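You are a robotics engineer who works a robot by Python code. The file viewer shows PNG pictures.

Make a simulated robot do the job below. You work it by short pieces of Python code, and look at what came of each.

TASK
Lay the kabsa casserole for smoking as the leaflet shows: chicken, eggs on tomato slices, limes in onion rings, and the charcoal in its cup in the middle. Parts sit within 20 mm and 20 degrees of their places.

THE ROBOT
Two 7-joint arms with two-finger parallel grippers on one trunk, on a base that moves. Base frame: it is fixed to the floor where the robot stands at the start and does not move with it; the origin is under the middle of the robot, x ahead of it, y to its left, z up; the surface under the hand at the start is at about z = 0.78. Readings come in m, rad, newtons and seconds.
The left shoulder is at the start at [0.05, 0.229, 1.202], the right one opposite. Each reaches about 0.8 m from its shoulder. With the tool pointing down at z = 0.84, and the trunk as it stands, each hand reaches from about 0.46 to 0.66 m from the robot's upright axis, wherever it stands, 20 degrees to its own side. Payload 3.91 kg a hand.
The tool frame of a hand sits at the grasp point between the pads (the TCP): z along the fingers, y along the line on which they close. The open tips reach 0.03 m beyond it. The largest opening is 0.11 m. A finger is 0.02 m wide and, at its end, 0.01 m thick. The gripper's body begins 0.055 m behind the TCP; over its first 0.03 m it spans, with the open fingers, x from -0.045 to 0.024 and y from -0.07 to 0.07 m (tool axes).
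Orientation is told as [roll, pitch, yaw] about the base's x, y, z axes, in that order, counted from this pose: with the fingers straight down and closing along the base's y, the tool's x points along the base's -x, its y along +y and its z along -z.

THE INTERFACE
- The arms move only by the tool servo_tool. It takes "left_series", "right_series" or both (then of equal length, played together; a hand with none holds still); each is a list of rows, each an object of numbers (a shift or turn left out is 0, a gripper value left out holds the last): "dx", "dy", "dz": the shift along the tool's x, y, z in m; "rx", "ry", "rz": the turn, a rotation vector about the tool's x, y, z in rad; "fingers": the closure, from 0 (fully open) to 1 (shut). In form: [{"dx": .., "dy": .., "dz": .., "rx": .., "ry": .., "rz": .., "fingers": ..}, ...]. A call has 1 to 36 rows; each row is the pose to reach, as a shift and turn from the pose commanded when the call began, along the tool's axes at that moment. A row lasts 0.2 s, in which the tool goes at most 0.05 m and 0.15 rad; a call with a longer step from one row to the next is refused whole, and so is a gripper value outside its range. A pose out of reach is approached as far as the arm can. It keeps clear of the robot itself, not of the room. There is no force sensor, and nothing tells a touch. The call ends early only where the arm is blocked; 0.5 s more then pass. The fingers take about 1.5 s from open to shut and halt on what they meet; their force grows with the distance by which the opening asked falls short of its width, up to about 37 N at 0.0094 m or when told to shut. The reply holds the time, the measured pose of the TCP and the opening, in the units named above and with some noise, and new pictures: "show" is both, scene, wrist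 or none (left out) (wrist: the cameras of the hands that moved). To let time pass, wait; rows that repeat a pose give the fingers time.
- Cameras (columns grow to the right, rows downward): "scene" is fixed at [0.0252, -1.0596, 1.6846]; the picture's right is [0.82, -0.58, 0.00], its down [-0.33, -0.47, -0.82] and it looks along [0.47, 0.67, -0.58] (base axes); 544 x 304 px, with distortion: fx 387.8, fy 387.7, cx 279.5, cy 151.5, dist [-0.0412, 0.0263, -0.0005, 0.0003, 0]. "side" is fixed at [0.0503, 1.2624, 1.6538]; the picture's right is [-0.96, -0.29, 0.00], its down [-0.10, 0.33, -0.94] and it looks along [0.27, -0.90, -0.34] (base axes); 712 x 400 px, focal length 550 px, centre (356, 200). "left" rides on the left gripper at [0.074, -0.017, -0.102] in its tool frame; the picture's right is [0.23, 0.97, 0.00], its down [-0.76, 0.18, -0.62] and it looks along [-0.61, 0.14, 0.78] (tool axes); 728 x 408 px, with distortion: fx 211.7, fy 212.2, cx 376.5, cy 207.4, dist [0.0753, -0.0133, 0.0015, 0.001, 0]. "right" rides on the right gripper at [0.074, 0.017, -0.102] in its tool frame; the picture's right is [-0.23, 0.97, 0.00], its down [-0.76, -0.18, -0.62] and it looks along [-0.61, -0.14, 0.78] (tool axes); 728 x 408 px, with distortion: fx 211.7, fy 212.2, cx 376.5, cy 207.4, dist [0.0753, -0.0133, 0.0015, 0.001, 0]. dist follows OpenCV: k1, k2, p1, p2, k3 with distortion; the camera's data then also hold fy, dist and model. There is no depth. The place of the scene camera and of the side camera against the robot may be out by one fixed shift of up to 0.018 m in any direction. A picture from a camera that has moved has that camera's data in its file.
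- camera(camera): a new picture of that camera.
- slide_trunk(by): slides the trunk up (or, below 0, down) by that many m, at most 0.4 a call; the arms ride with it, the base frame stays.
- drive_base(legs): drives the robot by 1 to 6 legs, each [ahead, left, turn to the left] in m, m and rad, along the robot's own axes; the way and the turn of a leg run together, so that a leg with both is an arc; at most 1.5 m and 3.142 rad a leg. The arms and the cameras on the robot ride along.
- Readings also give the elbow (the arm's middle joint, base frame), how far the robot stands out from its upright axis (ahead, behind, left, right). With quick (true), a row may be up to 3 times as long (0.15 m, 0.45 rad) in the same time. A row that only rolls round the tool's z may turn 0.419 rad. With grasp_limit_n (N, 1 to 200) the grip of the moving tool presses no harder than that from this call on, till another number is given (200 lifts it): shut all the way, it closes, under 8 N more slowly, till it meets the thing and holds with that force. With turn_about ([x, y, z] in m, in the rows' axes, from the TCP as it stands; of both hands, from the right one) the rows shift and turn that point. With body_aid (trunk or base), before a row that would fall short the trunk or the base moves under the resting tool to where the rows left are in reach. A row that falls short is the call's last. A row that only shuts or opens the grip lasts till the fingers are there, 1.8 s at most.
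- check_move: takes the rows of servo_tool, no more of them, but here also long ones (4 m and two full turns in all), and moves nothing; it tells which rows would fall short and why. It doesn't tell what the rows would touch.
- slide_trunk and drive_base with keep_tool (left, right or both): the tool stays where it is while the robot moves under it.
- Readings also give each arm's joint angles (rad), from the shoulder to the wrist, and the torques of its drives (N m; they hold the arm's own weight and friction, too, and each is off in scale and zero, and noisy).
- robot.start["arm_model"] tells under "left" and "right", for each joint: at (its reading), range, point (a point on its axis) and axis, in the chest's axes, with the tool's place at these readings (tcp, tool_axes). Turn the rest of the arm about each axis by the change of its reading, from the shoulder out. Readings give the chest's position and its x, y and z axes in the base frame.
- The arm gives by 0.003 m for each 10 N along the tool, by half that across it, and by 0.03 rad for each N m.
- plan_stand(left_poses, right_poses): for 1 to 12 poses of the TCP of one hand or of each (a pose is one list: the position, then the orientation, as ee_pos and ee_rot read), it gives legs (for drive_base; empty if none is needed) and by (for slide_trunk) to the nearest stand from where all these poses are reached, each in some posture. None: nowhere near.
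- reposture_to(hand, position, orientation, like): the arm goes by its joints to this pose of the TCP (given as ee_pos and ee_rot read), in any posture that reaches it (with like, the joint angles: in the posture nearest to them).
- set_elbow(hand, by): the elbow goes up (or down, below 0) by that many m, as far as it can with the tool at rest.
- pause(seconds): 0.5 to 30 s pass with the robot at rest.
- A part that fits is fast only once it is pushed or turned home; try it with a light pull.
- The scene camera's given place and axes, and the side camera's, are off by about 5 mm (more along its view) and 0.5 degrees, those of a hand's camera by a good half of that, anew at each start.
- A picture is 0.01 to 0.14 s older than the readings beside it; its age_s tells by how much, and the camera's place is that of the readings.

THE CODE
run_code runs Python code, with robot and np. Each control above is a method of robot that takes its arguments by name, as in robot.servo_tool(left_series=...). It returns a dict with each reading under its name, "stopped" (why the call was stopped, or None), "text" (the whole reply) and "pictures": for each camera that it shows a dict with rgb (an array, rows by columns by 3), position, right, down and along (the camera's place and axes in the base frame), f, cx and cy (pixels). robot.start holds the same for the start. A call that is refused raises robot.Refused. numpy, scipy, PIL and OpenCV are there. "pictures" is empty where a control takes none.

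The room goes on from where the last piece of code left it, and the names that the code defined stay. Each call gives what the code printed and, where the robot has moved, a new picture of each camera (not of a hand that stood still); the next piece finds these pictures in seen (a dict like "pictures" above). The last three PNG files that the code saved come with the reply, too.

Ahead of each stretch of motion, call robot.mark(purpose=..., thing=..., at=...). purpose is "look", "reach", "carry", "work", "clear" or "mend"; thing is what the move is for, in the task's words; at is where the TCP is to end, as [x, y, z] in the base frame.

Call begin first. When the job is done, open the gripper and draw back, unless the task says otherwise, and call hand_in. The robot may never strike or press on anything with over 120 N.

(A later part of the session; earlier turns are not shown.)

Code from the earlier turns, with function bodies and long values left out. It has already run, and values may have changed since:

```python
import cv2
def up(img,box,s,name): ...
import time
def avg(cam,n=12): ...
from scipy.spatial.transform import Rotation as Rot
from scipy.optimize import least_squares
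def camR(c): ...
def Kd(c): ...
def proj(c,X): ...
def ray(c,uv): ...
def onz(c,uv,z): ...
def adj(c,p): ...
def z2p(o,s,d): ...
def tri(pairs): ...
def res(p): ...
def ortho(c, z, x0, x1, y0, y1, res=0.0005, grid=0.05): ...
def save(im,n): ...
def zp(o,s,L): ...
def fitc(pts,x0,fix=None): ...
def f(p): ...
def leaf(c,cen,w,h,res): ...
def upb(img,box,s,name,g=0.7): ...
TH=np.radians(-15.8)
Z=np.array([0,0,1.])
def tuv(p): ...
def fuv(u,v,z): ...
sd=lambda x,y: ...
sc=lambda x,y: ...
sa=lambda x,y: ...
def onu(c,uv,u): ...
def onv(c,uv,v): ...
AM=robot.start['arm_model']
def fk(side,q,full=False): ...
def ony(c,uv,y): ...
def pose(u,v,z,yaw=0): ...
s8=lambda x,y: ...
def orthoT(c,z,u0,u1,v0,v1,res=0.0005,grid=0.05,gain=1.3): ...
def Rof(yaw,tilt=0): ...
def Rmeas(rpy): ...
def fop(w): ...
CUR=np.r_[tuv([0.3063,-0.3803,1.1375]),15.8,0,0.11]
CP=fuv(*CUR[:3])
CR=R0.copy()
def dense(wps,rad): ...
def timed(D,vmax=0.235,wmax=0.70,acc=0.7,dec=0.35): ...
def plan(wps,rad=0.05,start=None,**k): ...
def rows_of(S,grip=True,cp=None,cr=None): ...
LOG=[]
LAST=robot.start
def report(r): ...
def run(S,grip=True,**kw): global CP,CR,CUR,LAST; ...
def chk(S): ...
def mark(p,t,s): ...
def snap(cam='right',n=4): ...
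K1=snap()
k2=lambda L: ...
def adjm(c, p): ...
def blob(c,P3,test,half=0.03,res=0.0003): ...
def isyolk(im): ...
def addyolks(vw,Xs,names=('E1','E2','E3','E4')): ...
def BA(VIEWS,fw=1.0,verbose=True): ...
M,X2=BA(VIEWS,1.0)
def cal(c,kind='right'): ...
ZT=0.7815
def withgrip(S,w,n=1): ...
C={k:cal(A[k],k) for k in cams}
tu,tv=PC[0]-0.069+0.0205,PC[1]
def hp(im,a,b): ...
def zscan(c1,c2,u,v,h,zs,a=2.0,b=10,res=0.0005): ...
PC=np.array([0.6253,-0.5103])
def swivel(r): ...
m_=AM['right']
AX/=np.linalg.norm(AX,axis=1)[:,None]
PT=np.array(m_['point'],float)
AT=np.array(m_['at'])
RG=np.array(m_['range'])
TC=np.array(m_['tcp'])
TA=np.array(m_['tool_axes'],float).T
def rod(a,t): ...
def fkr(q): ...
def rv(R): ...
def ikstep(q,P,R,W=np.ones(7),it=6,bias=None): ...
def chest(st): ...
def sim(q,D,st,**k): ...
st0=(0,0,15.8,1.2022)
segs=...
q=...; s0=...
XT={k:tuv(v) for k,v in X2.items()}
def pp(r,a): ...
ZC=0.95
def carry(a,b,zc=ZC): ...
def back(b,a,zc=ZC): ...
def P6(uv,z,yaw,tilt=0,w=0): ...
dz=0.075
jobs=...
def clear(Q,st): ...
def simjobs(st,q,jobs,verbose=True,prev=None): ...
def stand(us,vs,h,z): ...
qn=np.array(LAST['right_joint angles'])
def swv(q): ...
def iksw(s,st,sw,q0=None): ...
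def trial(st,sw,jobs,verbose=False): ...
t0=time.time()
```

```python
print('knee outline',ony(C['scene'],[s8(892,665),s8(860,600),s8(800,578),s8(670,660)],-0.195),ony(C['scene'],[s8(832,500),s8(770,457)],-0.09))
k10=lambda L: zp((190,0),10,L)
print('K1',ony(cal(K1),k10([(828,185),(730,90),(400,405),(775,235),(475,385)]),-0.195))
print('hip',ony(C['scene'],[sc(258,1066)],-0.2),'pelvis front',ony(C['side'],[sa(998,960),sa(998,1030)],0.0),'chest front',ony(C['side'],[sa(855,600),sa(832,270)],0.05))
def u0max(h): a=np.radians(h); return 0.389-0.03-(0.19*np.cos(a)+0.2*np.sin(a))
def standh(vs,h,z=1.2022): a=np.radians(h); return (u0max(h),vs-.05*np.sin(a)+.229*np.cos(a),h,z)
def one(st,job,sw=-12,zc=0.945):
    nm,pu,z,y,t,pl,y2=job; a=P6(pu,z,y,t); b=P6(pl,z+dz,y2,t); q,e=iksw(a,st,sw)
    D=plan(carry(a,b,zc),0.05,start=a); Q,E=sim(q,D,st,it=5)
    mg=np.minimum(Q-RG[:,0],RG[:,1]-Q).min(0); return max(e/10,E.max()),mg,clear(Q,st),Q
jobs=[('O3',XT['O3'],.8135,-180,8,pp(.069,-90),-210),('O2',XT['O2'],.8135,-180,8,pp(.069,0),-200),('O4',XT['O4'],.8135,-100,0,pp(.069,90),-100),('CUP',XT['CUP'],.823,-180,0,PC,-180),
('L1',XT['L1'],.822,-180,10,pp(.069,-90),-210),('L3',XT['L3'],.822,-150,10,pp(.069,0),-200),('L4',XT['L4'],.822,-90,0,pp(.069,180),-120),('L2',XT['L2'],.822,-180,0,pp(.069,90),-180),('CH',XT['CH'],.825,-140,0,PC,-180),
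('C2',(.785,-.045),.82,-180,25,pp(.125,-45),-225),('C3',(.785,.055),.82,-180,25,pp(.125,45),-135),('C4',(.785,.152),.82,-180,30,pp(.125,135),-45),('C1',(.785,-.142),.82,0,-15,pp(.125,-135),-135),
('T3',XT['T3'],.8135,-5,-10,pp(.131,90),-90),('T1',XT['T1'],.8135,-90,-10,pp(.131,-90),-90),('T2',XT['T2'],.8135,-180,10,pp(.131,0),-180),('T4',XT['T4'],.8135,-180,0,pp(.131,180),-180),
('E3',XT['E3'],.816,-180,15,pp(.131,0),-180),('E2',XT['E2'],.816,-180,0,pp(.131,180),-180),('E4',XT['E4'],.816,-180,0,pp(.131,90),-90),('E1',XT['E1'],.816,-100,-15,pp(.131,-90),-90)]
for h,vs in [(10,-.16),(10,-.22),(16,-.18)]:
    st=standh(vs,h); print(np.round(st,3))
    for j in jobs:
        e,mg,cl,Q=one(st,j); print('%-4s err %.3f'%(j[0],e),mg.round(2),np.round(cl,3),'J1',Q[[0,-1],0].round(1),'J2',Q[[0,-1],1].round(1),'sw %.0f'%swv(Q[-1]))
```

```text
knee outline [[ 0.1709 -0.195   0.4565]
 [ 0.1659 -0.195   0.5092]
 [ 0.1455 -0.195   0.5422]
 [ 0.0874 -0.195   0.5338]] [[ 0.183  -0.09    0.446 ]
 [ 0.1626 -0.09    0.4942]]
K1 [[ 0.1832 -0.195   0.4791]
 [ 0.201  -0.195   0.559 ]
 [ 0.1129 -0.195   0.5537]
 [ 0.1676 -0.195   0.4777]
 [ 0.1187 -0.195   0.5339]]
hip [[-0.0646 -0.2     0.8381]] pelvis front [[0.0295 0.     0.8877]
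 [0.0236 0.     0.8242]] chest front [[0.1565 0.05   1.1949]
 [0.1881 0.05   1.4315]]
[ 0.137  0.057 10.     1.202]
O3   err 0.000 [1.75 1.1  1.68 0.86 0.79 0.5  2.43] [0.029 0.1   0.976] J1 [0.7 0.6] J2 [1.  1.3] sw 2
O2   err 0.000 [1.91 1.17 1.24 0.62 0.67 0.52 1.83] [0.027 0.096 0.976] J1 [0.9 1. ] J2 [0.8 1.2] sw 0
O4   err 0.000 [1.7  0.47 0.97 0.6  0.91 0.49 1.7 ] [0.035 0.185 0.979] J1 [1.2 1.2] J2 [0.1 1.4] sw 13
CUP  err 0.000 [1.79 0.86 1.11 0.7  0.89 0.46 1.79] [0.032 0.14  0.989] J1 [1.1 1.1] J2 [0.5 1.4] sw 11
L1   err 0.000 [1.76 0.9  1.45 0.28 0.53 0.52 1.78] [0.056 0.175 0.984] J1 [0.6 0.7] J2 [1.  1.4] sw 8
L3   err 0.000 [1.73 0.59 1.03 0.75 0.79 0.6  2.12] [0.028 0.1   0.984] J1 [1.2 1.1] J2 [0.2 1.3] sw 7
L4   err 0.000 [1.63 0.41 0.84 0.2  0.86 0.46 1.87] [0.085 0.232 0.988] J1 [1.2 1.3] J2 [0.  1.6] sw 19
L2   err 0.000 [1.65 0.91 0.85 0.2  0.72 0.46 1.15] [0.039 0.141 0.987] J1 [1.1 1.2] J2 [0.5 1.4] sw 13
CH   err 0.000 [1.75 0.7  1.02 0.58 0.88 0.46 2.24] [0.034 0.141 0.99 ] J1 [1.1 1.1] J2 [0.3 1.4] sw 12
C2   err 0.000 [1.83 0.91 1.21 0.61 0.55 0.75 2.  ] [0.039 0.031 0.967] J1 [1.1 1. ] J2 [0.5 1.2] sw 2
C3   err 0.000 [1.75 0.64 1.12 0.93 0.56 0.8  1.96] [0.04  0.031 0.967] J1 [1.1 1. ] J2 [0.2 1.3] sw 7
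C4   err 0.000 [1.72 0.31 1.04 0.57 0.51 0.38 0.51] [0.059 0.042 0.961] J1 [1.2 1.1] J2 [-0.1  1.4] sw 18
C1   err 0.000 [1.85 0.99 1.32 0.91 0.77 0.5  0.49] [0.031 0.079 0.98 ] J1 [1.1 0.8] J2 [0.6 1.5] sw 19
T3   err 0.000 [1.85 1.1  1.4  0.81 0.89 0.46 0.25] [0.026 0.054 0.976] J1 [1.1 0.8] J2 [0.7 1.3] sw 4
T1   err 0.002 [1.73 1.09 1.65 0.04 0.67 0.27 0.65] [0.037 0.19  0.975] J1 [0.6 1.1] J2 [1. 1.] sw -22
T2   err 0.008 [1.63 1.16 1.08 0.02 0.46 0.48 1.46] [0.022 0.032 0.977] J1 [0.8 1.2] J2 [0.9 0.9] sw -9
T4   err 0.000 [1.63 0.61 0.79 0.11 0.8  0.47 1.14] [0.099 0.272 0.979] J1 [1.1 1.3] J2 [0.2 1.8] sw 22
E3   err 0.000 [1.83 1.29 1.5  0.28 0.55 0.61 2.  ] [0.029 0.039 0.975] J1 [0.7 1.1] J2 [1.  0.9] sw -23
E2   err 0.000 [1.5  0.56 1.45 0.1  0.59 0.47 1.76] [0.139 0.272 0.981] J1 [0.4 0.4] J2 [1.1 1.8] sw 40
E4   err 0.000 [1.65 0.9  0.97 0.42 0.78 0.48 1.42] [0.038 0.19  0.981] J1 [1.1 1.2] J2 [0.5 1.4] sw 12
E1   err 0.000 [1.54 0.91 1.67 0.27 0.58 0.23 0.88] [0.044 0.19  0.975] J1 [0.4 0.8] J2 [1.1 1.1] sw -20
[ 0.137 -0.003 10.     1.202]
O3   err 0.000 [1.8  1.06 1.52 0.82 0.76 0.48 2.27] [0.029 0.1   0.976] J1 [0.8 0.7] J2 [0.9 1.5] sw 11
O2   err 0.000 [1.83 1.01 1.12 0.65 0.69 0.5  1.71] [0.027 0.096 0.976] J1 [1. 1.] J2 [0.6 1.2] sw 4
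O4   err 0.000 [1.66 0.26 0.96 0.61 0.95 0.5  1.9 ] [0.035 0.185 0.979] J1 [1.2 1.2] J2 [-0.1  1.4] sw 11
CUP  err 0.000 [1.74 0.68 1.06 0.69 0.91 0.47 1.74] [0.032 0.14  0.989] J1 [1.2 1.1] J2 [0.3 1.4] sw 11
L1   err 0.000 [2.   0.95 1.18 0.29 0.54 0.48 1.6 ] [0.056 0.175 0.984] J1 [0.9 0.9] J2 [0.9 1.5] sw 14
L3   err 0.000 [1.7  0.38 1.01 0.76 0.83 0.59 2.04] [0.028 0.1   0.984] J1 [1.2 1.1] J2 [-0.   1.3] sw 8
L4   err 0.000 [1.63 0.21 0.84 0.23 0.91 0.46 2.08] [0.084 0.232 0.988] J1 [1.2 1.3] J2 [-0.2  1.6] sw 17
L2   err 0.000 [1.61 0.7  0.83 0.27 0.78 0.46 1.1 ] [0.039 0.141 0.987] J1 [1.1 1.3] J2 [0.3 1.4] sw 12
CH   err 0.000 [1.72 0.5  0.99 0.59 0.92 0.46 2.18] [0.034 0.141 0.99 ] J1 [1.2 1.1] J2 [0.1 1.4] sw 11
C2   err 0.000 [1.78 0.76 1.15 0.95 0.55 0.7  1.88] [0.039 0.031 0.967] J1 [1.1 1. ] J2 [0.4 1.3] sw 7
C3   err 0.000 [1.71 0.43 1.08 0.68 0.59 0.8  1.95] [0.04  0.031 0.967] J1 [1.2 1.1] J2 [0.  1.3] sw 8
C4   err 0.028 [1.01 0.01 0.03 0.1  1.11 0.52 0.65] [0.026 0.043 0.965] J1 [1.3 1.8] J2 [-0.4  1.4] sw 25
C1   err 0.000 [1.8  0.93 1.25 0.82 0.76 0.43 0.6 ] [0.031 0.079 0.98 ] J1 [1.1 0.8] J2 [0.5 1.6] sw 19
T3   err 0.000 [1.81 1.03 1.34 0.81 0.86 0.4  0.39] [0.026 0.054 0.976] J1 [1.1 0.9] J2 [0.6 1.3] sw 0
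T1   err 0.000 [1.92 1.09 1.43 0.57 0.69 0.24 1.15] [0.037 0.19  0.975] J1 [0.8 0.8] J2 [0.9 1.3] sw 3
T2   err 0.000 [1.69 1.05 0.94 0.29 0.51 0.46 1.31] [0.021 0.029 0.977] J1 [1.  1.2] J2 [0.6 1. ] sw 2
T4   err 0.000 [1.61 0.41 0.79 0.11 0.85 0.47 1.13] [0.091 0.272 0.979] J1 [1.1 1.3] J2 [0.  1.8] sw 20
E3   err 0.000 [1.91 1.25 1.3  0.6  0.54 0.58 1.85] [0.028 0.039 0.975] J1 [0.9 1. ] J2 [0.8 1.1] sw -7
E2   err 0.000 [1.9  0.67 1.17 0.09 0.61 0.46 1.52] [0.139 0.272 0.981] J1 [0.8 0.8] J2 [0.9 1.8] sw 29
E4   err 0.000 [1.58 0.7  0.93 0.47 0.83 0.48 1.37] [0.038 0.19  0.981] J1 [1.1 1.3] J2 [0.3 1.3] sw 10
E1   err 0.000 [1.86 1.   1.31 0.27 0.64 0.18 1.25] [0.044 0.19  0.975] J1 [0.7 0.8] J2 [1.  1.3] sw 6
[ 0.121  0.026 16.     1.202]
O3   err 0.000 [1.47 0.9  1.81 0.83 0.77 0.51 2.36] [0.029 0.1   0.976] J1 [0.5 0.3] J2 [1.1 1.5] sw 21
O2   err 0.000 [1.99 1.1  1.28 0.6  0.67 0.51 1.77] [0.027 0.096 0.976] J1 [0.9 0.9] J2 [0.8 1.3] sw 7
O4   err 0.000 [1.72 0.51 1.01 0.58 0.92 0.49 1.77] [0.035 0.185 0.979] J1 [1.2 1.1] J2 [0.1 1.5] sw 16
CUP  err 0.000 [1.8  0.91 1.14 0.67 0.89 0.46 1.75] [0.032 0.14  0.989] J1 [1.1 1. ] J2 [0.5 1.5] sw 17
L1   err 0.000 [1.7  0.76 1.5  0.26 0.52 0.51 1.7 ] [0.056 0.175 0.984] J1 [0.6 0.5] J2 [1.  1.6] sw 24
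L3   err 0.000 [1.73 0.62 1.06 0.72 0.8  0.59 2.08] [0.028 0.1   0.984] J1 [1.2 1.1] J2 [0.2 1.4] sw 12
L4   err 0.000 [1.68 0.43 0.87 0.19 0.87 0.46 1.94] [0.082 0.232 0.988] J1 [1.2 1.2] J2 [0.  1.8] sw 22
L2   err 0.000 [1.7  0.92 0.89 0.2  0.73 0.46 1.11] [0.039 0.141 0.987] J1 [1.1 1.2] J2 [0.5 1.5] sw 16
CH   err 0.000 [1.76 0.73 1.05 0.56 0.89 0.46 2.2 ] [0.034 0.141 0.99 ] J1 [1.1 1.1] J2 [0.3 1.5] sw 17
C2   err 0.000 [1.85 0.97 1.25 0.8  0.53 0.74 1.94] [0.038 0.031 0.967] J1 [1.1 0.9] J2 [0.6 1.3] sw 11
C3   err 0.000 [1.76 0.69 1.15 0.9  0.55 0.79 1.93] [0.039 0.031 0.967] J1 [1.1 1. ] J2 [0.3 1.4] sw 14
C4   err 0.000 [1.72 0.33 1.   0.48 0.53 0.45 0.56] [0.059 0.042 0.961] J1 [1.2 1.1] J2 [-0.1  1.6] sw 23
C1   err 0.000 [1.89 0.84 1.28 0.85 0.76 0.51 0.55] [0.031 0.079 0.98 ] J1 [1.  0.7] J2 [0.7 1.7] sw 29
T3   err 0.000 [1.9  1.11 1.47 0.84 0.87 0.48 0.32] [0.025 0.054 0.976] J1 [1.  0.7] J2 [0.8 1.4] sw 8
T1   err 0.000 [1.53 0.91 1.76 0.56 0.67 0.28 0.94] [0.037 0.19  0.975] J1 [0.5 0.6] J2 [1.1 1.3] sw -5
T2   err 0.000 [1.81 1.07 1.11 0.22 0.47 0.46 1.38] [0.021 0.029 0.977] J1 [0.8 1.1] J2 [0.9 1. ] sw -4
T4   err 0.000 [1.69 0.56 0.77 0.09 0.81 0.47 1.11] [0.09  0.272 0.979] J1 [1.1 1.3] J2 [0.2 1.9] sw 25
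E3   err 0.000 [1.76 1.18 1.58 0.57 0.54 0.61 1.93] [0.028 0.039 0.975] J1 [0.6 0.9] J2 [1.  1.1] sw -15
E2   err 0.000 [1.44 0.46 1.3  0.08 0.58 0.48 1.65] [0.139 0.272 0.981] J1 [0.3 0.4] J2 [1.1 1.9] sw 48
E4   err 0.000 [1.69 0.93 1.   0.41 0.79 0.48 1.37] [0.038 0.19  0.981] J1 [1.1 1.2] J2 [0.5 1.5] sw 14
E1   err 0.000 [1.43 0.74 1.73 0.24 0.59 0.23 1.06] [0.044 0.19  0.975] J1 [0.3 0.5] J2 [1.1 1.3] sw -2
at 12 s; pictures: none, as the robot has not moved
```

```python
ZC=0.945
def carry(a,b,zc=0.945):
    a=np.array(a,float); b=np.array(b,float)
    w1=a.copy(); w1[2]=max(a[2]+0.07,0.885)
    t=np.linspace(0,1,200)[:,None]; L=a[:2]+(b[:2]-a[:2])*t; i=np.argmax(np.linalg.norm(L-PC,axis=1)<0.17+0.085); f=max(t[i,0],0.05)
    w2=a+(b-a)*f; w2[2]=zc
    if f>0.15: w2[0]=max(w2[0],0.55)
    w3=b.copy(); w3[2]=zc
    return [w1,w2,w3,b]
def back(b,a,zc=0.945):
    W=carry(a,b,zc); return [W[2],W[1],W[0],np.array(a,float)]
for h,vs in [(4,-.19),(10,-.185)]:
    st=standh(vs,h); print(np.round(st,3)); o=trial(st,-12,jobs,True)
```

```text
[0.156 0.035 4.    1.202]
O3   err 0.000 margin [1.88 1.19 1.34 0.86 0.82 0.51 2.33] shelf,wall,low [0.029 0.1   0.962] q [ 0.9  1.3 -1.1  1.  -1.7  1.2  0.3] sw 5
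O2   err 0.000 margin [1.89 0.98 1.21 0.58 0.61 0.44 1.82] shelf,wall,low [0.027 0.096 0.962] q [ 1.   1.1 -1.1  1.  -1.8  1.3  0.2] sw -5
O4   err 0.000 margin [1.8  0.26 1.03 0.63 0.8  0.39 1.79] shelf,wall,low [0.026 0.096 0.964] q [ 1.1  1.3 -1.3  1.4 -1.7  1.3 -1.2] sw 5
CUP  err 0.000 margin [1.8  0.65 1.16 0.72 0.79 0.38 1.8 ] shelf,wall,low [0.032 0.138 0.973] q [ 1.   1.3 -1.2  1.2 -1.7  1.4 -0.1] sw 3
L1   err 0.000 margin [1.91 1.06 1.15 0.3  0.51 0.5  1.69] shelf,wall,low [0.039 0.141 0.969] q [ 1.   1.3 -1.2  1.1 -1.6  1.2  0.3] sw 7
L3   err 0.000 margin [1.8  0.37 1.1  0.62 0.69 0.47 2.06] shelf,wall,low [0.028 0.1   0.969] q [ 1.   1.1 -1.1  1.  -1.8  1.2  0.3] sw -3
L4   err 0.000 margin [1.81 0.23 0.89 0.31 0.75 0.34 1.97] shelf,wall,low [0.029 0.1   0.967] q [ 1.1  1.5 -1.4  1.5 -1.6  1.2 -1. ] sw 14
L2   err 0.000 margin [1.81 0.73 0.95 0.23 0.61 0.29 1.23] shelf,wall,low [0.039 0.141 0.942] q [ 1.1  1.3 -1.3  1.4 -1.7  1.3  0.2] sw 4
CH   err 0.000 margin [1.79 0.5  1.03 0.6  0.82 0.39 2.23] shelf,wall,low [0.034 0.141 0.975] q [ 1.1  1.3 -1.3  1.2 -1.6  1.3 -0. ] sw 5
C2   err 0.000 margin [1.78 0.71 1.15 0.78 0.53 0.58 1.96] shelf,wall,low [0.027 0.031 0.952] q [ 1.1  1.1 -1.2  0.8 -1.9  1.   0.6] sw 0
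C3   err 0.000 margin [1.76 0.4  1.13 0.73 0.51 0.66 1.85] shelf,wall,low [0.04  0.031 0.952] q [ 1.   1.2 -1.2  1.1 -1.3  1.1 -0.9] sw 1
C4   err 0.008 margin [1.65 0.01 0.73 0.24 0.45 0.38 0.62] shelf,wall,low [0.043 0.042 0.948] q [ 1.2  1.3 -1.6  1.3 -1.2  1.6 -2.4] sw 14
C1   err 0.000 margin [1.58 0.87 0.96 0.89 0.92 0.36 0.57] shelf,wall,low [0.022 0.079 0.964] q [ 1.2  1.4 -1.6  1.2 -1.7  1.4 -0.9] sw 16
T3   err 0.000 margin [1.58 0.94 0.99 0.75 1.01 0.51 0.31] shelf,wall,low [0.019 0.054 0.961] q [ 1.3  1.2 -1.6  1.6 -1.9  1.4 -1. ] sw 7
T1   err 0.000 margin [1.62 1.19 0.92 0.56 0.83 0.43 0.98] shelf,wall,low [0.037 0.19  0.961] q [ 1.2  1.1 -1.5  0.6 -1.6  1.2 -2. ] sw 12
T2   err 0.000 margin [1.62 1.06 0.86 0.23 0.47 0.5  1.  ] shelf,wall,low [0.021 0.029 0.961] q [ 1.3  0.8 -1.4  0.3 -1.5  1.2 -0.4] sw -1
T4   err 0.000 margin [1.62 0.43 0.83 0.29 0.76 0.41 1.19] shelf,wall,low [0.021 0.029 0.963] q [ 1.2  1.7 -1.7  1.7 -1.6  1.1  0. ] sw 20
E3   err 0.000 margin [1.64 0.82 0.94 0.44 0.62 0.7  1.81] shelf,wall,low [0.026 0.039 0.96 ] q [ 1.2  0.9 -1.4  0.6 -1.5  1.1 -0.3] sw 2
E2   err 0.000 margin [1.64 0.82 0.83 0.16 0.64 0.6  1.54] shelf,wall,low [0.026 0.039 0.966] q [ 1.2  1.7 -1.7  1.7 -1.6  1.1  0. ] sw 19
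E4   err 0.000 margin [1.54 0.7  0.86 0.36 0.8  0.49 1.38] shelf,wall,low [0.038 0.19  0.966] q [ 1.3  1.3 -1.7  1.6 -1.6  1.3 -1.2] sw 10
E1   err 0.000 margin [1.5  1.14 0.73 0.32 0.74 0.4  1.11] shelf,wall,low [0.043 0.19  0.96 ] q [ 1.3  1.2 -1.7  0.7 -1.6  1.2 -1.9] sw 18
[ 0.137  0.032 10.     1.202]
O3   err 0.000 margin [1.9  1.07 1.46 0.85 0.82 0.51 2.33] shelf,wall,low [0.029 0.1   0.962] q [ 0.7  1.4 -1.   1.  -1.6  1.1  0.3] sw 11
O2   err 0.000 margin [1.92 1.02 1.33 0.56 0.58 0.42 1.83] shelf,wall,low [0.027 0.096 0.96 ] q [ 0.9  1.2 -1.   1.  -1.8  1.3  0.2] sw -4
O4   err 0.000 margin [1.85 0.37 1.13 0.6  0.74 0.35 1.78] shelf,wall,low [0.026 0.096 0.964] q [ 0.9  1.4 -1.2  1.4 -1.6  1.3 -1.2] sw 8
CUP  err 0.000 margin [1.9  0.76 1.27 0.7  0.74 0.34 1.79] shelf,wall,low [0.032 0.138 0.966] q [ 0.8  1.4 -1.1  1.2 -1.6  1.3 -0.1] sw 7
L1   err 0.000 margin [1.87 0.92 1.29 0.28 0.5  0.51 1.69] shelf,wall,low [0.039 0.141 0.969] q [ 0.8  1.5 -1.1  1.1 -1.6  1.1  0.3] sw 13
L3   err 0.000 margin [1.86 0.48 1.2  0.61 0.63 0.44 2.08] shelf,wall,low [0.028 0.1   0.969] q [ 0.9  1.2 -1.   1.  -1.7  1.2  0.3] sw -1
L4   err 0.000 margin [1.9  0.34 0.99 0.29 0.69 0.28 1.96] shelf,wall,low [0.029 0.1   0.954] q [ 0.9  1.6 -1.3  1.5 -1.5  1.2 -1. ] sw 20
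L2   err 0.000 margin [1.97 0.82 1.07 0.21 0.57 0.24 1.25] shelf,wall,low [0.039 0.141 0.93 ] q [ 0.9  1.4 -1.1  1.4 -1.6  1.3  0.2] sw 7
CH   err 0.000 margin [1.87 0.6  1.15 0.58 0.75 0.34 2.25] shelf,wall,low [0.034 0.141 0.969] q [ 0.9  1.4 -1.1  1.2 -1.6  1.3 -0.1] sw 8
C2   err 0.000 margin [1.87 0.82 1.29 0.78 0.47 0.6  1.99] shelf,wall,low [0.027 0.031 0.952] q [ 0.9  1.2 -1.   0.8 -1.9  1.   0.6] sw 0
C3   err 0.000 margin [1.83 0.52 1.25 0.79 0.44 0.62 1.88] shelf,wall,low [0.041 0.031 0.952] q [ 0.9  1.3 -1.1  1.1 -1.3  1.  -0.9] sw 2
C4   err 0.002 margin [1.79 0.03 1.25 0.07 0.35 0.39 0.6 ] shelf,wall,low [0.043 0.042 0.945] q [ 0.8  1.5 -1.2  1.3 -1.2  1.6 -2.4] sw 14
C1   err 0.000 margin [1.81 0.97 1.28 0.87 0.77 0.34 0.53] shelf,wall,low [0.026 0.079 0.964] q [ 0.8  1.5 -1.2  1.2 -1.7  1.3 -0.9] sw 20
T3   err 0.000 margin [1.81 0.98 1.34 0.79 0.89 0.45 0.29] shelf,wall,low [0.025 0.054 0.961] q [ 0.9  1.3 -1.1  1.6 -1.9  1.4 -1.1] sw 3
T1   err 0.000 margin [1.96 1.07 1.32 0.55 0.74 0.34 0.96] shelf,wall,low [0.037 0.19  0.961] q [ 1.   1.2 -1.1  0.6 -1.8  1.3 -2. ] sw 2
T2   err 0.000 margin [1.81 1.   1.21 0.21 0.38 0.36 0.98] shelf,wall,low [0.025 0.029 0.946] q [ 1.2  0.9 -1.   0.4 -1.8  1.3 -0.4] sw -17
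T4   err 0.000 margin [1.81 0.53 1.11 0.27 0.56 0.19 1.3 ] shelf,wall,low [0.025 0.029 0.919] q [ 0.7  1.8 -1.3  1.7 -1.4  1.   0. ] sw 32
E3   err 0.000 margin [1.88 0.68 1.26 0.43 0.52 0.59 1.93] shelf,wall,low [0.029 0.039 0.96 ] q [ 1.   1.  -0.9  0.6 -1.8  1.2 -0.3] sw -14
E2   err 0.000 margin [1.73 0.68 1.26 0.15 0.57 0.48 1.64] shelf,wall,low [0.029 0.039 0.966] q [ 0.7  1.8 -1.3  1.7 -1.4  1.   0. ] sw 33
E4   err 0.000 margin [1.86 0.68 1.24 0.34 0.59 0.23 1.5 ] shelf,wall,low [0.038 0.19  0.926] q [ 0.9  1.4 -1.1  1.6 -1.7  1.3 -1.2] sw 5
E1   err 0.000 margin [1.9  1.02 1.21 0.3  0.65 0.29 1.09] shelf,wall,low [0.043 0.19  0.96 ] q [ 0.9  1.3 -1.1  0.7 -1.8  1.2 -1.9] sw 6
at 12 s; pictures: none, as the robot has not moved
```

```python
b3=lambda L: zp((100,0),3,L)
print('blue tray front',tuv(onz(C['right'],b3([(800,206),(1280,218)]),0.48)),'mid shelf',tuv(onz(C['right'],b3([(430,178),(770,202)]),0.46)),'low',tuv(onz(C['right'],b3([(550,158),(780,174),(1000,184)]),0.12)))
STB=(0.146,0.04,7.0,1.2022)
def to_stand(s,sa_,sb_):   # the pose s at stand sa_, as it will be once the base is at sb_
    ca,Ra=chest(sa_); cb,Rb=chest(sb_); o=np.array(s,float); o[:3]=tuv(cb+Rb@Ra.T@(fuv(*s[:3])-ca)); o[3]+=sb_[2]-sa_[2]; return o
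hov=P6(XT['O3'],0.89,-180,0,0.062); pre=to_stand(hov,STB,st0); print(pre)
w1=CUR.copy(); w1[2]=0.915; w2=CUR.copy(); w2[2]=0.955; w2[1]+=0.03; w2[3]=-95
w3=pre.copy(); w3[1]=-0.29; w3[2]=0.955; w3[3]=-160
S=plan([w1,w2,w3,pre],0.04); print(len(S),chk(S))
n=len(S); f=(1-np.cos(np.linspace(0,np.pi,n+1)[1:]))/2; f=0.5*f+0.5*np.linspace(0,1,n+1)[1:]
Lrows=[dict(dx=float(0.06*a),dy=float(0.41*a)) for a in f]; print(np.abs(np.diff(np.r_[0,f])).max()*0.415)
print(robot.check_move(left_series=Lrows)['text'])
```

```text
blue tray front [[ 0.3998 -0.3104  0.48  ]
 [ 0.3969  0.1612  0.48  ]] mid shelf [[ 0.4022 -0.6711  0.46  ]
 [ 0.4001 -0.3413  0.46  ]] low [[ 0.4027 -0.6682  0.12  ]
 [ 0.4013 -0.3507  0.12  ]
 [ 0.4004 -0.0377  0.12  ]]
[   0.5731   -0.2081    0.89   -171.2       0.        0.062 ]
14 every row is in reach
0.0379079754693962
every row is in reach
at 12 s; pictures: scene, side
```

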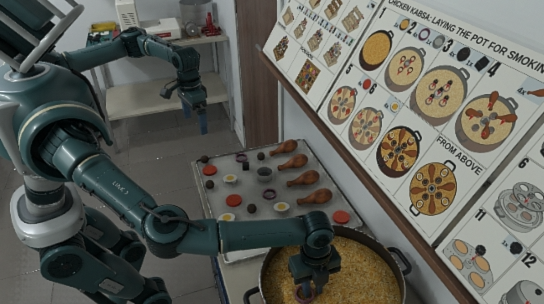

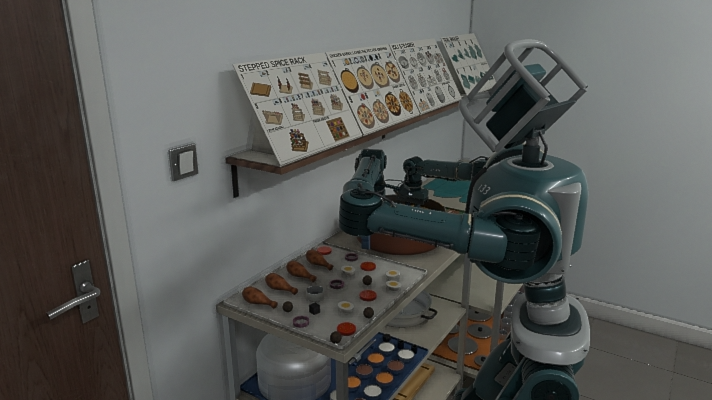

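```python
hov=P6(XT['O3'],0.88,-135,0,0.062); pre=to_stand(hov,STB,st0)
w3=pre.copy(); w3[1]=-0.29; w3[2]=0.955; w3[3]=-120
S=plan([w1,w2,w3,pre],0.04); n=len(S); f=(1-np.cos(np.linspace(0,np.pi,n+1)[1:]))/2; f=0.5*f+0.5*np.linspace(0,1,n+1)[1:]
Lrows=[dict(dx=float(0.06*a),dy=float(0.41*a)) for a in f]; print(n,np.abs(np.diff(np.r_[0,f])).max()*0.415)
mark('reach','onion ring',hov)
r=run(S,left_series=Lrows); print(r['left_ee_pos'],r['left_elbow'],r['stands out'])
K5=snap(); KS5=snap('scene'); KL5=snap('left')
d=fuv(STB[0],STB[1],0); th=np.radians(STB[2]-15.8); leg=Rot.from_euler('z',-th/2).apply(d); print(leg,th)
r=robot.drive_base(legs=[[float(leg[0]),float(leg[1]),float(th)]]); print(r['text'])
```

```text
11 0.04839396530534302
t=14.7 stop None tcp [ 0.5739 -0.2094  0.8807] err mm [ 0.8 -1.2  0.7] rot err [0.002 0.    0.   ] w 0.0619 
   q [0.771, 0.857, -0.775, 1.464, -2.072, 1.639, -0.278] elbow [ 0.3237 -0.3777  1.0587] chest z 1.2028
[0.3523, 0.3544, 1.0673] [0.1129, 0.5312, 1.2078] [0.588, 0.295, 0.596, 0.525]
[0.151  0.0104 0.    ] -0.15358897417550102
clock: 19.9
left_ee_pos: [0.4835, 0.3206, 1.0684]
left_ee_rot: [0.0, 0.0, -0.097]
left_width: 0.1097
left_joint angles: [1.587, 1.421, -1.391, 2.124, 1.676, -1.735, 0.712]
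left_joint torques: [6.76, 0.52, 5.2, -1.58, 0.06, 0.0, -0.02]
left_elbow: [0.2656, 0.519, 1.2064]
right_ee_pos: [0.5539, -0.402, 0.8797]
right_ee_rot: [0.0, 0.0, -2.573]
right_width: 0.0619
right_joint angles: [0.771, 0.857, -0.773, 1.464, -2.07, 1.639, -0.279]
right_joint torques: [12.45, 5.28, 5.34, 2.36, -0.02, -0.02, 0.02]
right_elbow: [0.2627, -0.4704, 1.0581]
trunk travel left (down, up): [-0.423, 0.08]
robot x, y, heading: [0.0959, 0.0016, -0.1]
stands out: [0.588, 0.295, 0.596, 0.525]
chest position: [0.0981, 0.0009, 1.2024]
chest axes: [[0.9952, -0.0977, 0.0], [0.0977, 0.9952, 0.0], [0.0, 0.0, 1.0]]
stopped in leg 1: the robot was blocked (the scanner: something stands in the base's way); the commanded pose is now the measured one
at 20 s; pictures: scene, right, left, side
```

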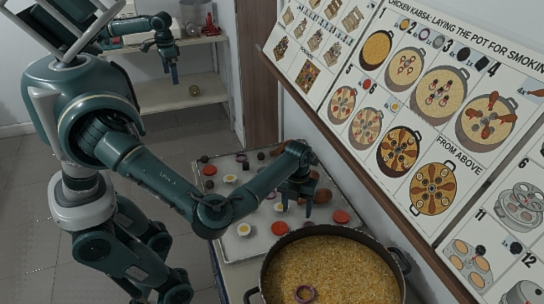

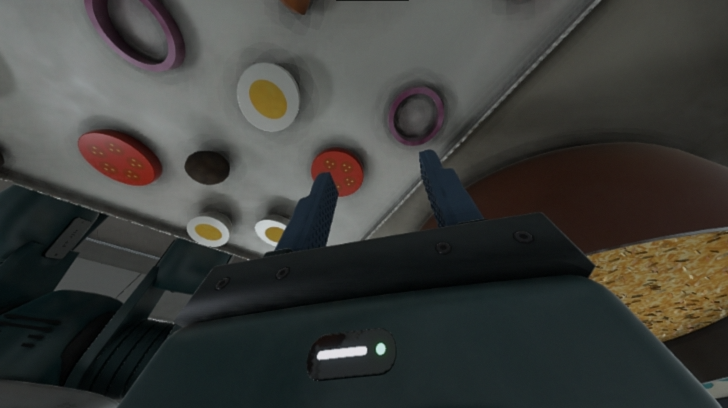

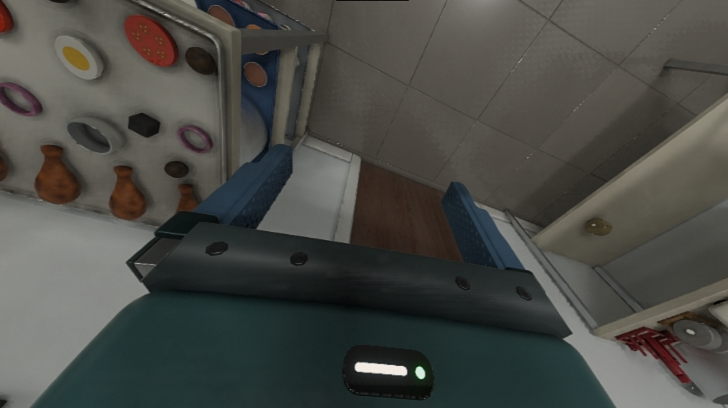

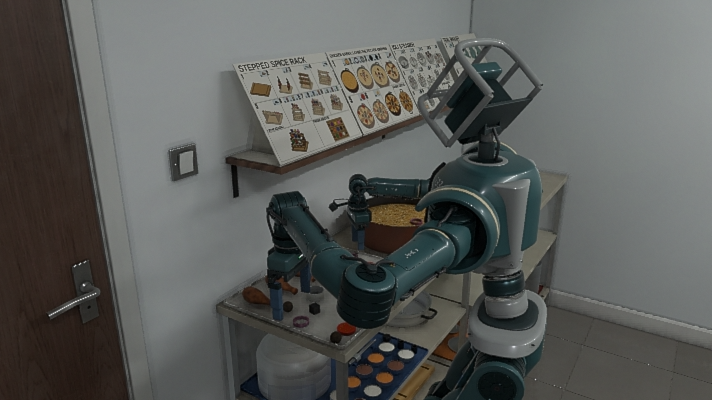

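```python
def resync(r):
    global CUR,CP,CR,LAST,ST
    LAST=r; Rm=Rmeas(r['right_ee_rot']); p=np.array(r['right_ee_pos'])
    y=Rm[:,1]; yaw=np.degrees(np.arctan2(-y[0],y[1])-TH); yaw=CUR[3]+(yaw-CUR[3]+180)%360-180
    CUR=CUR.copy(); CUR[:3]=tuv(p); CUR[3]=yaw; CP=p; CR=Rof(CUR[3],CUR[4])
    ax=r['chest axes'][0]; c=tuv(r['chest position']); ST=(c[0],c[1],np.degrees(np.arctan2(ax[1],ax[0])-TH),c[2]); print('CUR',CUR,'stand',np.round(ST,4))
resync(r)
K6=snap()
for nm,K_ in (('K5',K5),('K6',K6)):
    vw=dict(c=cal(K_),kind='right',obs={}); addyolks(vw,X2)
print({k:XT[k] for k in ('E1','E2','E3','E4')})
def st2(vs,h,z=1.2022,u0=0.091): a=np.radians(h); return (u0,vs-.05*np.sin(a)+.229*np.cos(a),h,z)
jobs=[('O3',XT['O3'],.8135,-135,0,pp(.069,-90),-135),('O2',XT['O2'],.8135,-135,0,pp(.069,0),-135),('O4',XT['O4'],.8135,-100,0,pp(.069,90),-100),('CUP',XT['CUP'],.823,-135,0,PC,-135),
('L1',XT['L1'],.822,-180,10,pp(.069,-90),-210),('L3',XT['L3'],.822,-150,10,pp(.069,0),-200),('L4',XT['L4'],.822,-90,0,pp(.069,180),-120),('L2',XT['L2'],.822,-180,0,pp(.069,90),-180),('CH',XT['CH'],.825,-140,0,PC,-180),
('C2',(.785,-.045),.82,-180,25,pp(.125,-45),-225),('C3',(.785,.055),.82,-180,25,pp(.125,45),-135),('C4',(.785,.152),.82,-180,30,pp(.125,135),-45),('C1',(.785,-.142),.82,0,-15,pp(.125,-135),-135),
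('T3',XT['T3'],.8135,-5,-10,pp(.131,90),-90),('T1',XT['T1'],.8135,-90,-10,pp(.131,-90),-90),('T2',XT['T2'],.8135,-180,10,pp(.131,0),-180),('T4',XT['T4'],.8135,-180,0,pp(.131,180),-180),
('E3',XT['E3'],.816,-180,15,pp(.131,0),-180),('E2',XT['E2'],.816,-180,0,pp(.131,180),-180),('E4',XT['E4'],.816,-180,0,pp(.131,90),-90),('E1',XT['E1'],.816,-100,-15,pp(.131,-90),-90)]
for h,vs,zt in [(10,-.189,1.14),(20,-.18,1.2),(20,-.18,1.15),(26,-.18,1.2),(26,-.18,1.16)]:
    st=st2(vs,h,zt); print(np.round(st,3)); o=trial(st,-10,jobs)
    for j,x in zip(jobs,o): print('  %s:%.3f/%.2f/%.3f/%.3f/%d'%(j[0],x[0],x[1],x[2],x[4],x[5]),end='')
    print()
```

```text
CUR [   0.6424   -0.236     0.8797 -131.622     0.        0.062 ] stand [ 0.0941  0.0276 10.1932  1.2024]
right E2 [ 0.4474 -0.1372  0.8   ] 0.0254 0.0259
right E2 [ 0.4453 -0.1379  0.8   ] 0.025 0.0256
right E3 [ 0.6253 -0.1486  0.8001] 0.026 0.0262
{'E1': array([ 0.4867, -0.2025,  0.8   ]), 'E2': array([ 0.4482, -0.1379,  0.8   ]), 'E3': array([ 0.6274, -0.1479,  0.8001]), 'E4': array([0.5039, 0.0517, 0.7998])}
[ 0.091  0.028 10.     1.14 ]
  O3:0.000/0.35/0.025/0.963/-2  O2:0.000/0.24/0.025/0.963/-8  O4:0.000/0.31/0.025/0.963/1  CUP:0.000/0.35/0.032/0.968/0  L1:0.000/0.39/0.038/0.969/1  L3:0.000/0.44/0.028/0.969/-5  L4:0.000/0.34/0.029/0.962/7  L2:0.000/0.33/0.039/0.948/0  CH:0.000/0.36/0.034/0.971/0  C2:0.000/0.43/0.027/0.952/-4  C3:0.000/0.42/0.043/0.952/-4  C4:0.221/0.06/0.044/0.948/46  C1:0.117/0.00/0.017/0.964/23  T3:0.000/0.01/0.011/0.961/29  T1:0.003/0.02/0.037/0.961/46  T2:0.025/0.00/0.019/0.961/23  T4:0.025/0.12/0.019/0.963/-8  E3:0.007/0.11/0.024/0.960/31  E2:0.006/0.16/0.025/0.966/-8  E4:0.000/0.13/0.038/0.966/21  E1:0.000/0.15/0.043/0.960/38
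[ 0.091  0.018 20.     1.2  ]
  O3:0.000/0.44/0.024/0.963/14  O2:0.000/0.41/0.021/0.963/-5  O4:0.000/0.31/0.021/0.964/16  CUP:0.000/0.33/0.032/0.964/17  L1:0.000/0.31/0.038/0.969/25  L3:0.000/0.42/0.028/0.967/4  L4:0.000/0.23/0.029/0.943/31  L2:0.000/0.21/0.039/0.922/15  CH:0.000/0.28/0.034/0.954/17  C2:0.000/0.42/0.027/0.952/1  C3:0.000/0.36/0.040/0.952/6  C4:0.164/0.02/0.042/0.947/69  C1:2.755/0.00/-0.027/0.970/85  T3:1.723/0.00/-0.049/0.921/-110  T1:0.274/0.03/0.040/0.972/-101  T2:0.042/0.00/0.028/0.837/-129  T4:0.070/0.00/0.027/0.841/-139  E3:0.000/0.00/0.031/0.866/-119  E2:0.057/0.00/0.030/0.836/-139  E4:0.064/0.00/0.038/0.845/-134  E1:0.011/0.00/0.043/0.838/-120
[ 0.091  0.018 20.     1.15 ]
  O3:0.000/0.36/0.025/0.963/11  O2:0.000/0.37/0.024/0.961/-3  O4:0.000/0.29/0.024/0.948/11  CUP:0.000/0.31/0.032/0.951/12  L1:0.000/0.26/0.038/0.969/18  L3:0.000/0.40/0.028/0.952/3  L4:0.000/0.24/0.029/0.936/21  L2:0.000/0.19/0.039/0.919/10  CH:0.000/0.27/0.034/0.944/11  C2:0.000/0.54/0.027/0.952/4  C3:0.000/0.49/0.043/0.952/6  C4:0.000/0.35/0.044/0.945/19  C1:0.000/0.25/0.028/0.964/25  T3:0.000/0.29/0.028/0.961/6  T1:0.000/0.27/0.037/0.961/1  T2:0.000/0.18/0.028/0.926/-25  T4:0.000/0.09/0.027/0.886/36  E3:0.000/0.44/0.031/0.952/-22  E2:0.000/0.10/0.030/0.966/39  E4:0.000/0.05/0.038/0.876/7  E1:0.000/0.20/0.043/0.960/2
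[ 0.091  0.004 26.     1.2  ]
  O3:0.000/0.43/0.020/0.963/36  O2:0.000/0.28/0.016/0.937/-3  O4:0.000/0.14/0.016/0.929/36  CUP:0.011/0.13/0.032/0.916/-21  L1:0.000/0.13/0.038/0.886/-35  L3:0.000/0.17/0.028/0.919/-23  L4:0.000/0.03/0.029/0.902/51  L2:0.072/0.00/0.039/1.041/38  CH:0.000/0.09/0.034/0.913/-11  C2:0.067/0.00/-0.003/1.019/9  C3:0.094/0.00/-0.004/1.027/-5  C4:0.124/0.00/0.005/1.020/-1  C1:0.050/0.00/-0.016/1.013/85  T3:0.081/0.00/-0.032/1.007/94  T1:0.000/0.00/0.026/0.961/23  T2:0.914/0.00/-0.039/1.005/59  T4:0.119/0.00/-0.006/1.038/57  E3:0.184/0.00/0.009/0.963/26  E2:0.064/0.00/0.004/0.980/63  E4:0.071/0.00/0.038/1.036/32  E1:0.003/0.00/0.043/0.960/36
[ 0.091  0.004 26.     1.16 ]
  O3:0.000/0.37/0.024/0.963/31  O2:0.000/0.27/0.020/0.931/3  O4:0.000/0.14/0.020/0.916/29  CUP:0.000/0.14/0.032/0.908/34  L1:0.018/0.20/0.038/0.926/-23  L3:0.078/0.00/0.028/0.985/-8  L4:0.150/0.00/0.029/0.966/-24  L2:0.049/0.00/0.039/0.962/-17  CH:0.065/0.00/0.034/0.991/-20  C2:0.045/0.00/0.008/0.995/28  C3:0.073/0.00/0.005/1.013/-9  C4:0.110/0.00/0.014/1.000/-10  C1:0.022/0.00/-0.011/0.986/93  T3:0.028/0.01/-0.022/0.989/87  T1:0.000/0.00/0.031/0.961/39  T2:0.066/0.00/0.011/0.973/35  T4:0.106/0.00/-0.004/0.945/-27  E3:0.003/0.03/0.024/0.949/-19  E2:0.002/0.04/0.019/0.966/57  E4:0.044/0.00/0.038/1.003/-11  E1:0.000/0.01/0.043/0.960/-7
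at 20 s; pictures: none, as the robot has not moved
```

```python
def ispurple(im):
    f=im.astype(float)+1; return (f[...,0]>1.22*f[...,1])&(f[...,2]>1.08*f[...,1])&(f[...,0]>25)
def isred(im):
    f=im.astype(float)+1; return (f[...,0]>1.9*f[...,1])&(f[...,0]>45)
def hullfit(c,uv,z,test,half=0.04,res=0.0002,name=None,close=7):
    u,v=uv[:2]; im=orthoT(c,z,u-half,u+half,v-half,v+half,res,0,1.0)
    m=test(cv2.GaussianBlur(im,(0,0),1.5)).astype(np.uint8); m=cv2.morphologyEx(m,cv2.MORPH_OPEN,np.ones((3,3),np.uint8)); m=cv2.morphologyEx(m,cv2.MORPH_CLOSE,np.ones((close,close),np.uint8))
    n,lab,st,cen=cv2.connectedComponentsWithStats(m)
    if n<2: print('nothing'); return None
    i=1+np.argmax(st[1:,4]); ys,xs=np.nonzero(lab==i); h=cv2.convexHull(np.c_[xs,ys].astype(np.int32))
    mm=np.zeros_like(m); cv2.fillConvexPoly(mm,h,1); ys,xs=np.nonzero(mm); cx,cy=xs.mean(),ys.mean()
    ev,evec=np.linalg.eigh(np.cov(np.c_[-ys,-xs].T)); ang=np.degrees(np.arctan2(evec[1,1],evec[0,1])); ang=(ang+90)%180-90
    out=np.array([u+half-cy*res,v+half-cx*res]); vis=np.clip(im*1.4,0,255).astype(np.uint8); cv2.polylines(vis,[h],True,(0,255,0),1); cv2.drawMarker(vis,(int(cx),int(cy)),(0,255,255),0,12)
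    cv2.putText(vis,'%.4f %.4f'%tuple(out),(3,14),0,.5,(255,255,0),1)
    if name: save(vis,name)
    print('  fit',out,'axes mm',(4*np.sqrt(ev)*res*1000).round(1),'ang %.1f'%ang); hullfit.vis=vis; hullfit.ang=ang
    return out
c6=cal(K6); vis=[]
o3=hullfit(c6,XT['O3'],0.786,ispurple); vis.append(hullfit.vis)
hullfit(cal(K5),XT['O3'],0.786,ispurple); vis.append(hullfit.vis if True else None)
hullfit(cal(KS5,'scene'),pp(.069,180),0.86,ispurple); vis.append(hullfit.vis)
save(np.hstack(vis),'a.png'); print(XT['O3'],pp(.069,180))
```

```text
fit [ 0.6797 -0.2549] axes mm [48.1 49.2] ang 86.9
  fit [ 0.6829 -0.2537] axes mm [48.1 52.5] ang -61.5
  fit [ 0.5445 -0.5242] axes mm [13.9 31.7] ang -53.0
[ 0.6805 -0.2533  0.7865] [ 0.5563 -0.5103]
at 20 s; pictures: a.png
```

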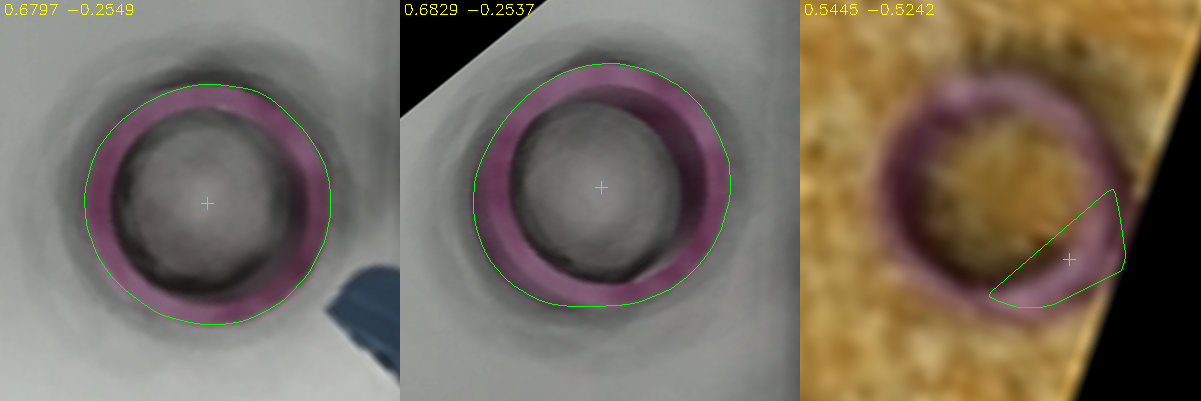

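```python
def grasp(uv,z,yaw=None,tilt=None,w=None,lim=8,over=0.03):
    g=CUR.copy(); g[:2]=uv[:2]; g[2]=z
    if yaw is not None: g[3]=yaw
    if tilt is not None: g[4]=tilt
    if w is not None: g[5]=w
    h=g.copy(); h[2]=min(z+over,CUR[2]-0.004)
    S=plan([h,g],0.012,dec=0.2); r=run(withgrip(S,0),grasp_limit_n=lim); return r
def look(name='a.png',box=(220,40,540,260),s=4):
    K=snap(); upb(K['rgb'],box,s,name,0.75); return K
r=grasp(o3,0.8135); KG=look()
```

```text
t=23.3 stop None tcp [ 0.6802 -0.2552  0.8147] err mm [ 0.5 -0.3  1.2] rot err [-0.002 -0.001 -0.   ] w 0.0454 
   q [0.799, 0.731, -0.829, 1.117, -2.129, 1.468, -0.463] elbow [ 0.3969 -0.3485  1.0448] chest z 1.2024
at 23 s; pictures: scene, right, side, a.png
```

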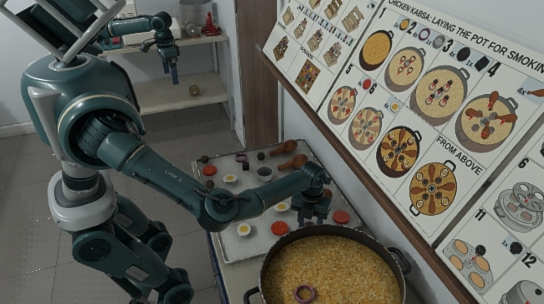

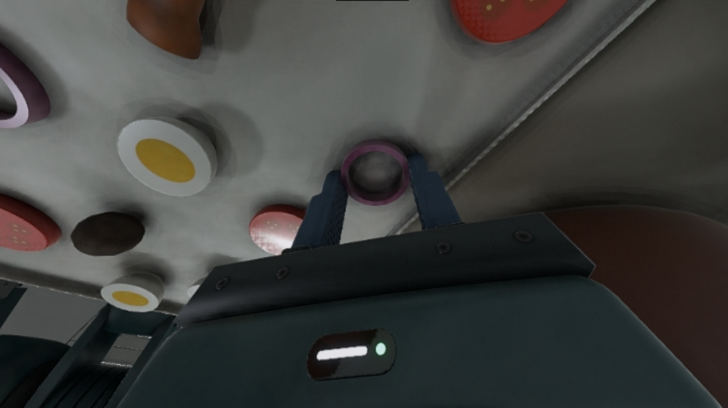

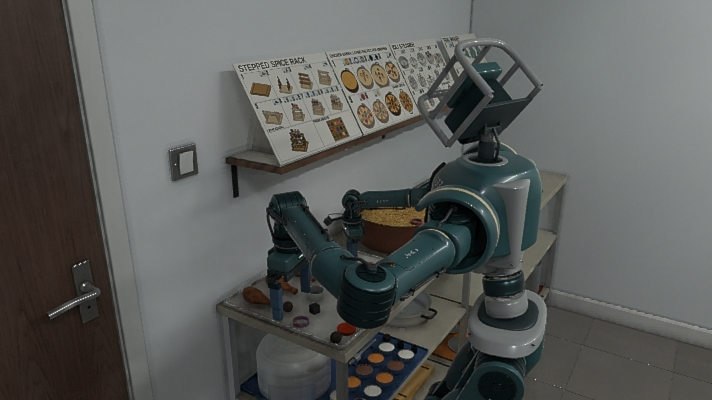

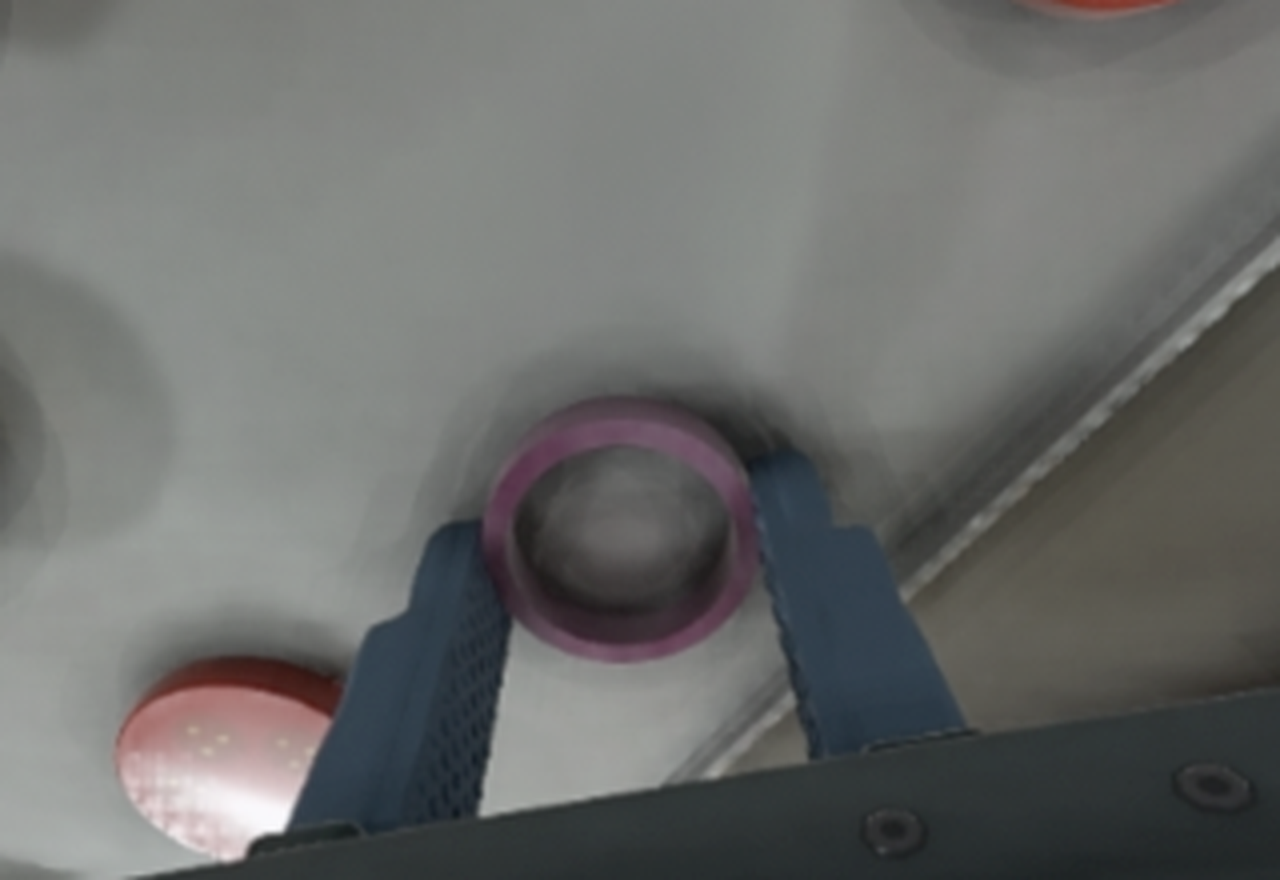

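```python
def safe(S,hang=0.003,half=0.045,pr=True):
    S=np.array(S); D=np.vstack([CUR,S]); D=np.stack([(D[1:]+D[:-1])/2,D[1:]],1).reshape(-1,6)
    Q,E=sim(np.array(LAST['right_joint angles']),D,ST); mg=np.minimum(Q-RG[:,0],RG[:,1]-Q).min(0); cl=clear(Q,ST)
    # height of the tips over the pot's rim, where the hand or its load is over it
    rimc=[]
    for s in D:
        R=Rof(s[3],s[4]); tip=fuv(*s[:3])+R@[0,0,0.03]
        for y in (-half,0,half):
            for x in (-0.028,0.028):
                p=tuv(tip+R@[x*(y==0),y,0])
                if abs(np.linalg.norm(p[:2]-PC)-0.17)<0.012: rimc.append(tuv(tip)[2]-hang-0.897)
    if pr: print('rows',len(S),'ikerr %.4f'%E.max(),'margins',mg.round(2),'shelf,wall,low',np.round(cl,3),'rim',round(min(rimc),3) if rimc else None,'sw %.0f'%swv(Q[-1]),'|',chk(S))
    return E.max()<0.003 and cl[0]>0.012 and cl[1]>0.012 and cl[2]>0.915
t=pp(.069,-90); y=CUR[3]
S=plan([P6(CUR[:2],0.885,y),P6((0.645,-0.29),0.955,y),P6(t,0.955,y)],0.04); ok=safe(S)
assert ok
mark('carry','onion ring',P6(t,0.89,y))
r=run(S)
r=robot.slide_trunk(by=-0.055); print(r['text']); resync(r)
K7=snap(); upb(K7['rgb'],(0,0,728,300),2,'a.png',0.75)
```

```text
rows 12 ikerr 0.0002 margins [1.94 1.14 1.74 0.6  0.74 0.27 1.73] shelf,wall,low [0.017 0.098 0.971] rim 0.02 sw -25 | every row is in reach
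t=26.1 stop None tcp [ 0.6265 -0.5795  0.9541] err mm [ 1.2 -0.2 -0.9] rot err [ 0.001 -0.002 -0.   ] w 0.0454 
   q [1.049, 1.129, -0.719, 0.609, -1.993, 1.6, -1.285] elbow [ 0.3636 -0.4366  1.141 ] chest z 1.2024
clock: 27.4
left_ee_pos: [0.4837, 0.3201, 1.0139]
left_ee_rot: [0.0, 0.0, -0.095]
left_width: 0.1097
left_joint angles: [1.569, 1.421, -1.375, 2.124, 1.674, -1.735, 0.712]
left_joint torques: [6.22, 1.14, 5.31, -1.55, 0.0, 0.09, -0.03]
left_elbow: [0.2637, 0.5221, 1.1522]
right_ee_pos: [0.4459, -0.7289, 0.8998]
right_ee_rot: [0.002, 0.0, -2.575]
right_width: 0.0454
right_joint angles: [1.028, 1.119, -0.656, 0.609, -2.04, 1.613, -1.29]
right_joint torques: [9.98, 7.03, 3.06, 2.11, 0.09, -0.12, -0.01]
right_elbow: [0.2303, -0.518, 1.0865]
trunk travel left (down, up): [-0.368, 0.135]
robot x, y, heading: [0.0959, 0.0016, -0.1]
stands out: [0.51, 0.295, 0.596, 0.752]
chest position: [0.0996, 0.0023, 1.1493]
chest axes: [[0.9952, -0.0977, 0.0002], [0.0977, 0.9952, 0.0], [-0.0002, 0.0, 1.0]]
CUR [   0.6275   -0.58      0.8998 -131.7366    0.        0.    ] stand [ 0.0952  0.0293 10.1932  1.1493]
at 27 s; pictures: scene, right, left, side, a.png
```

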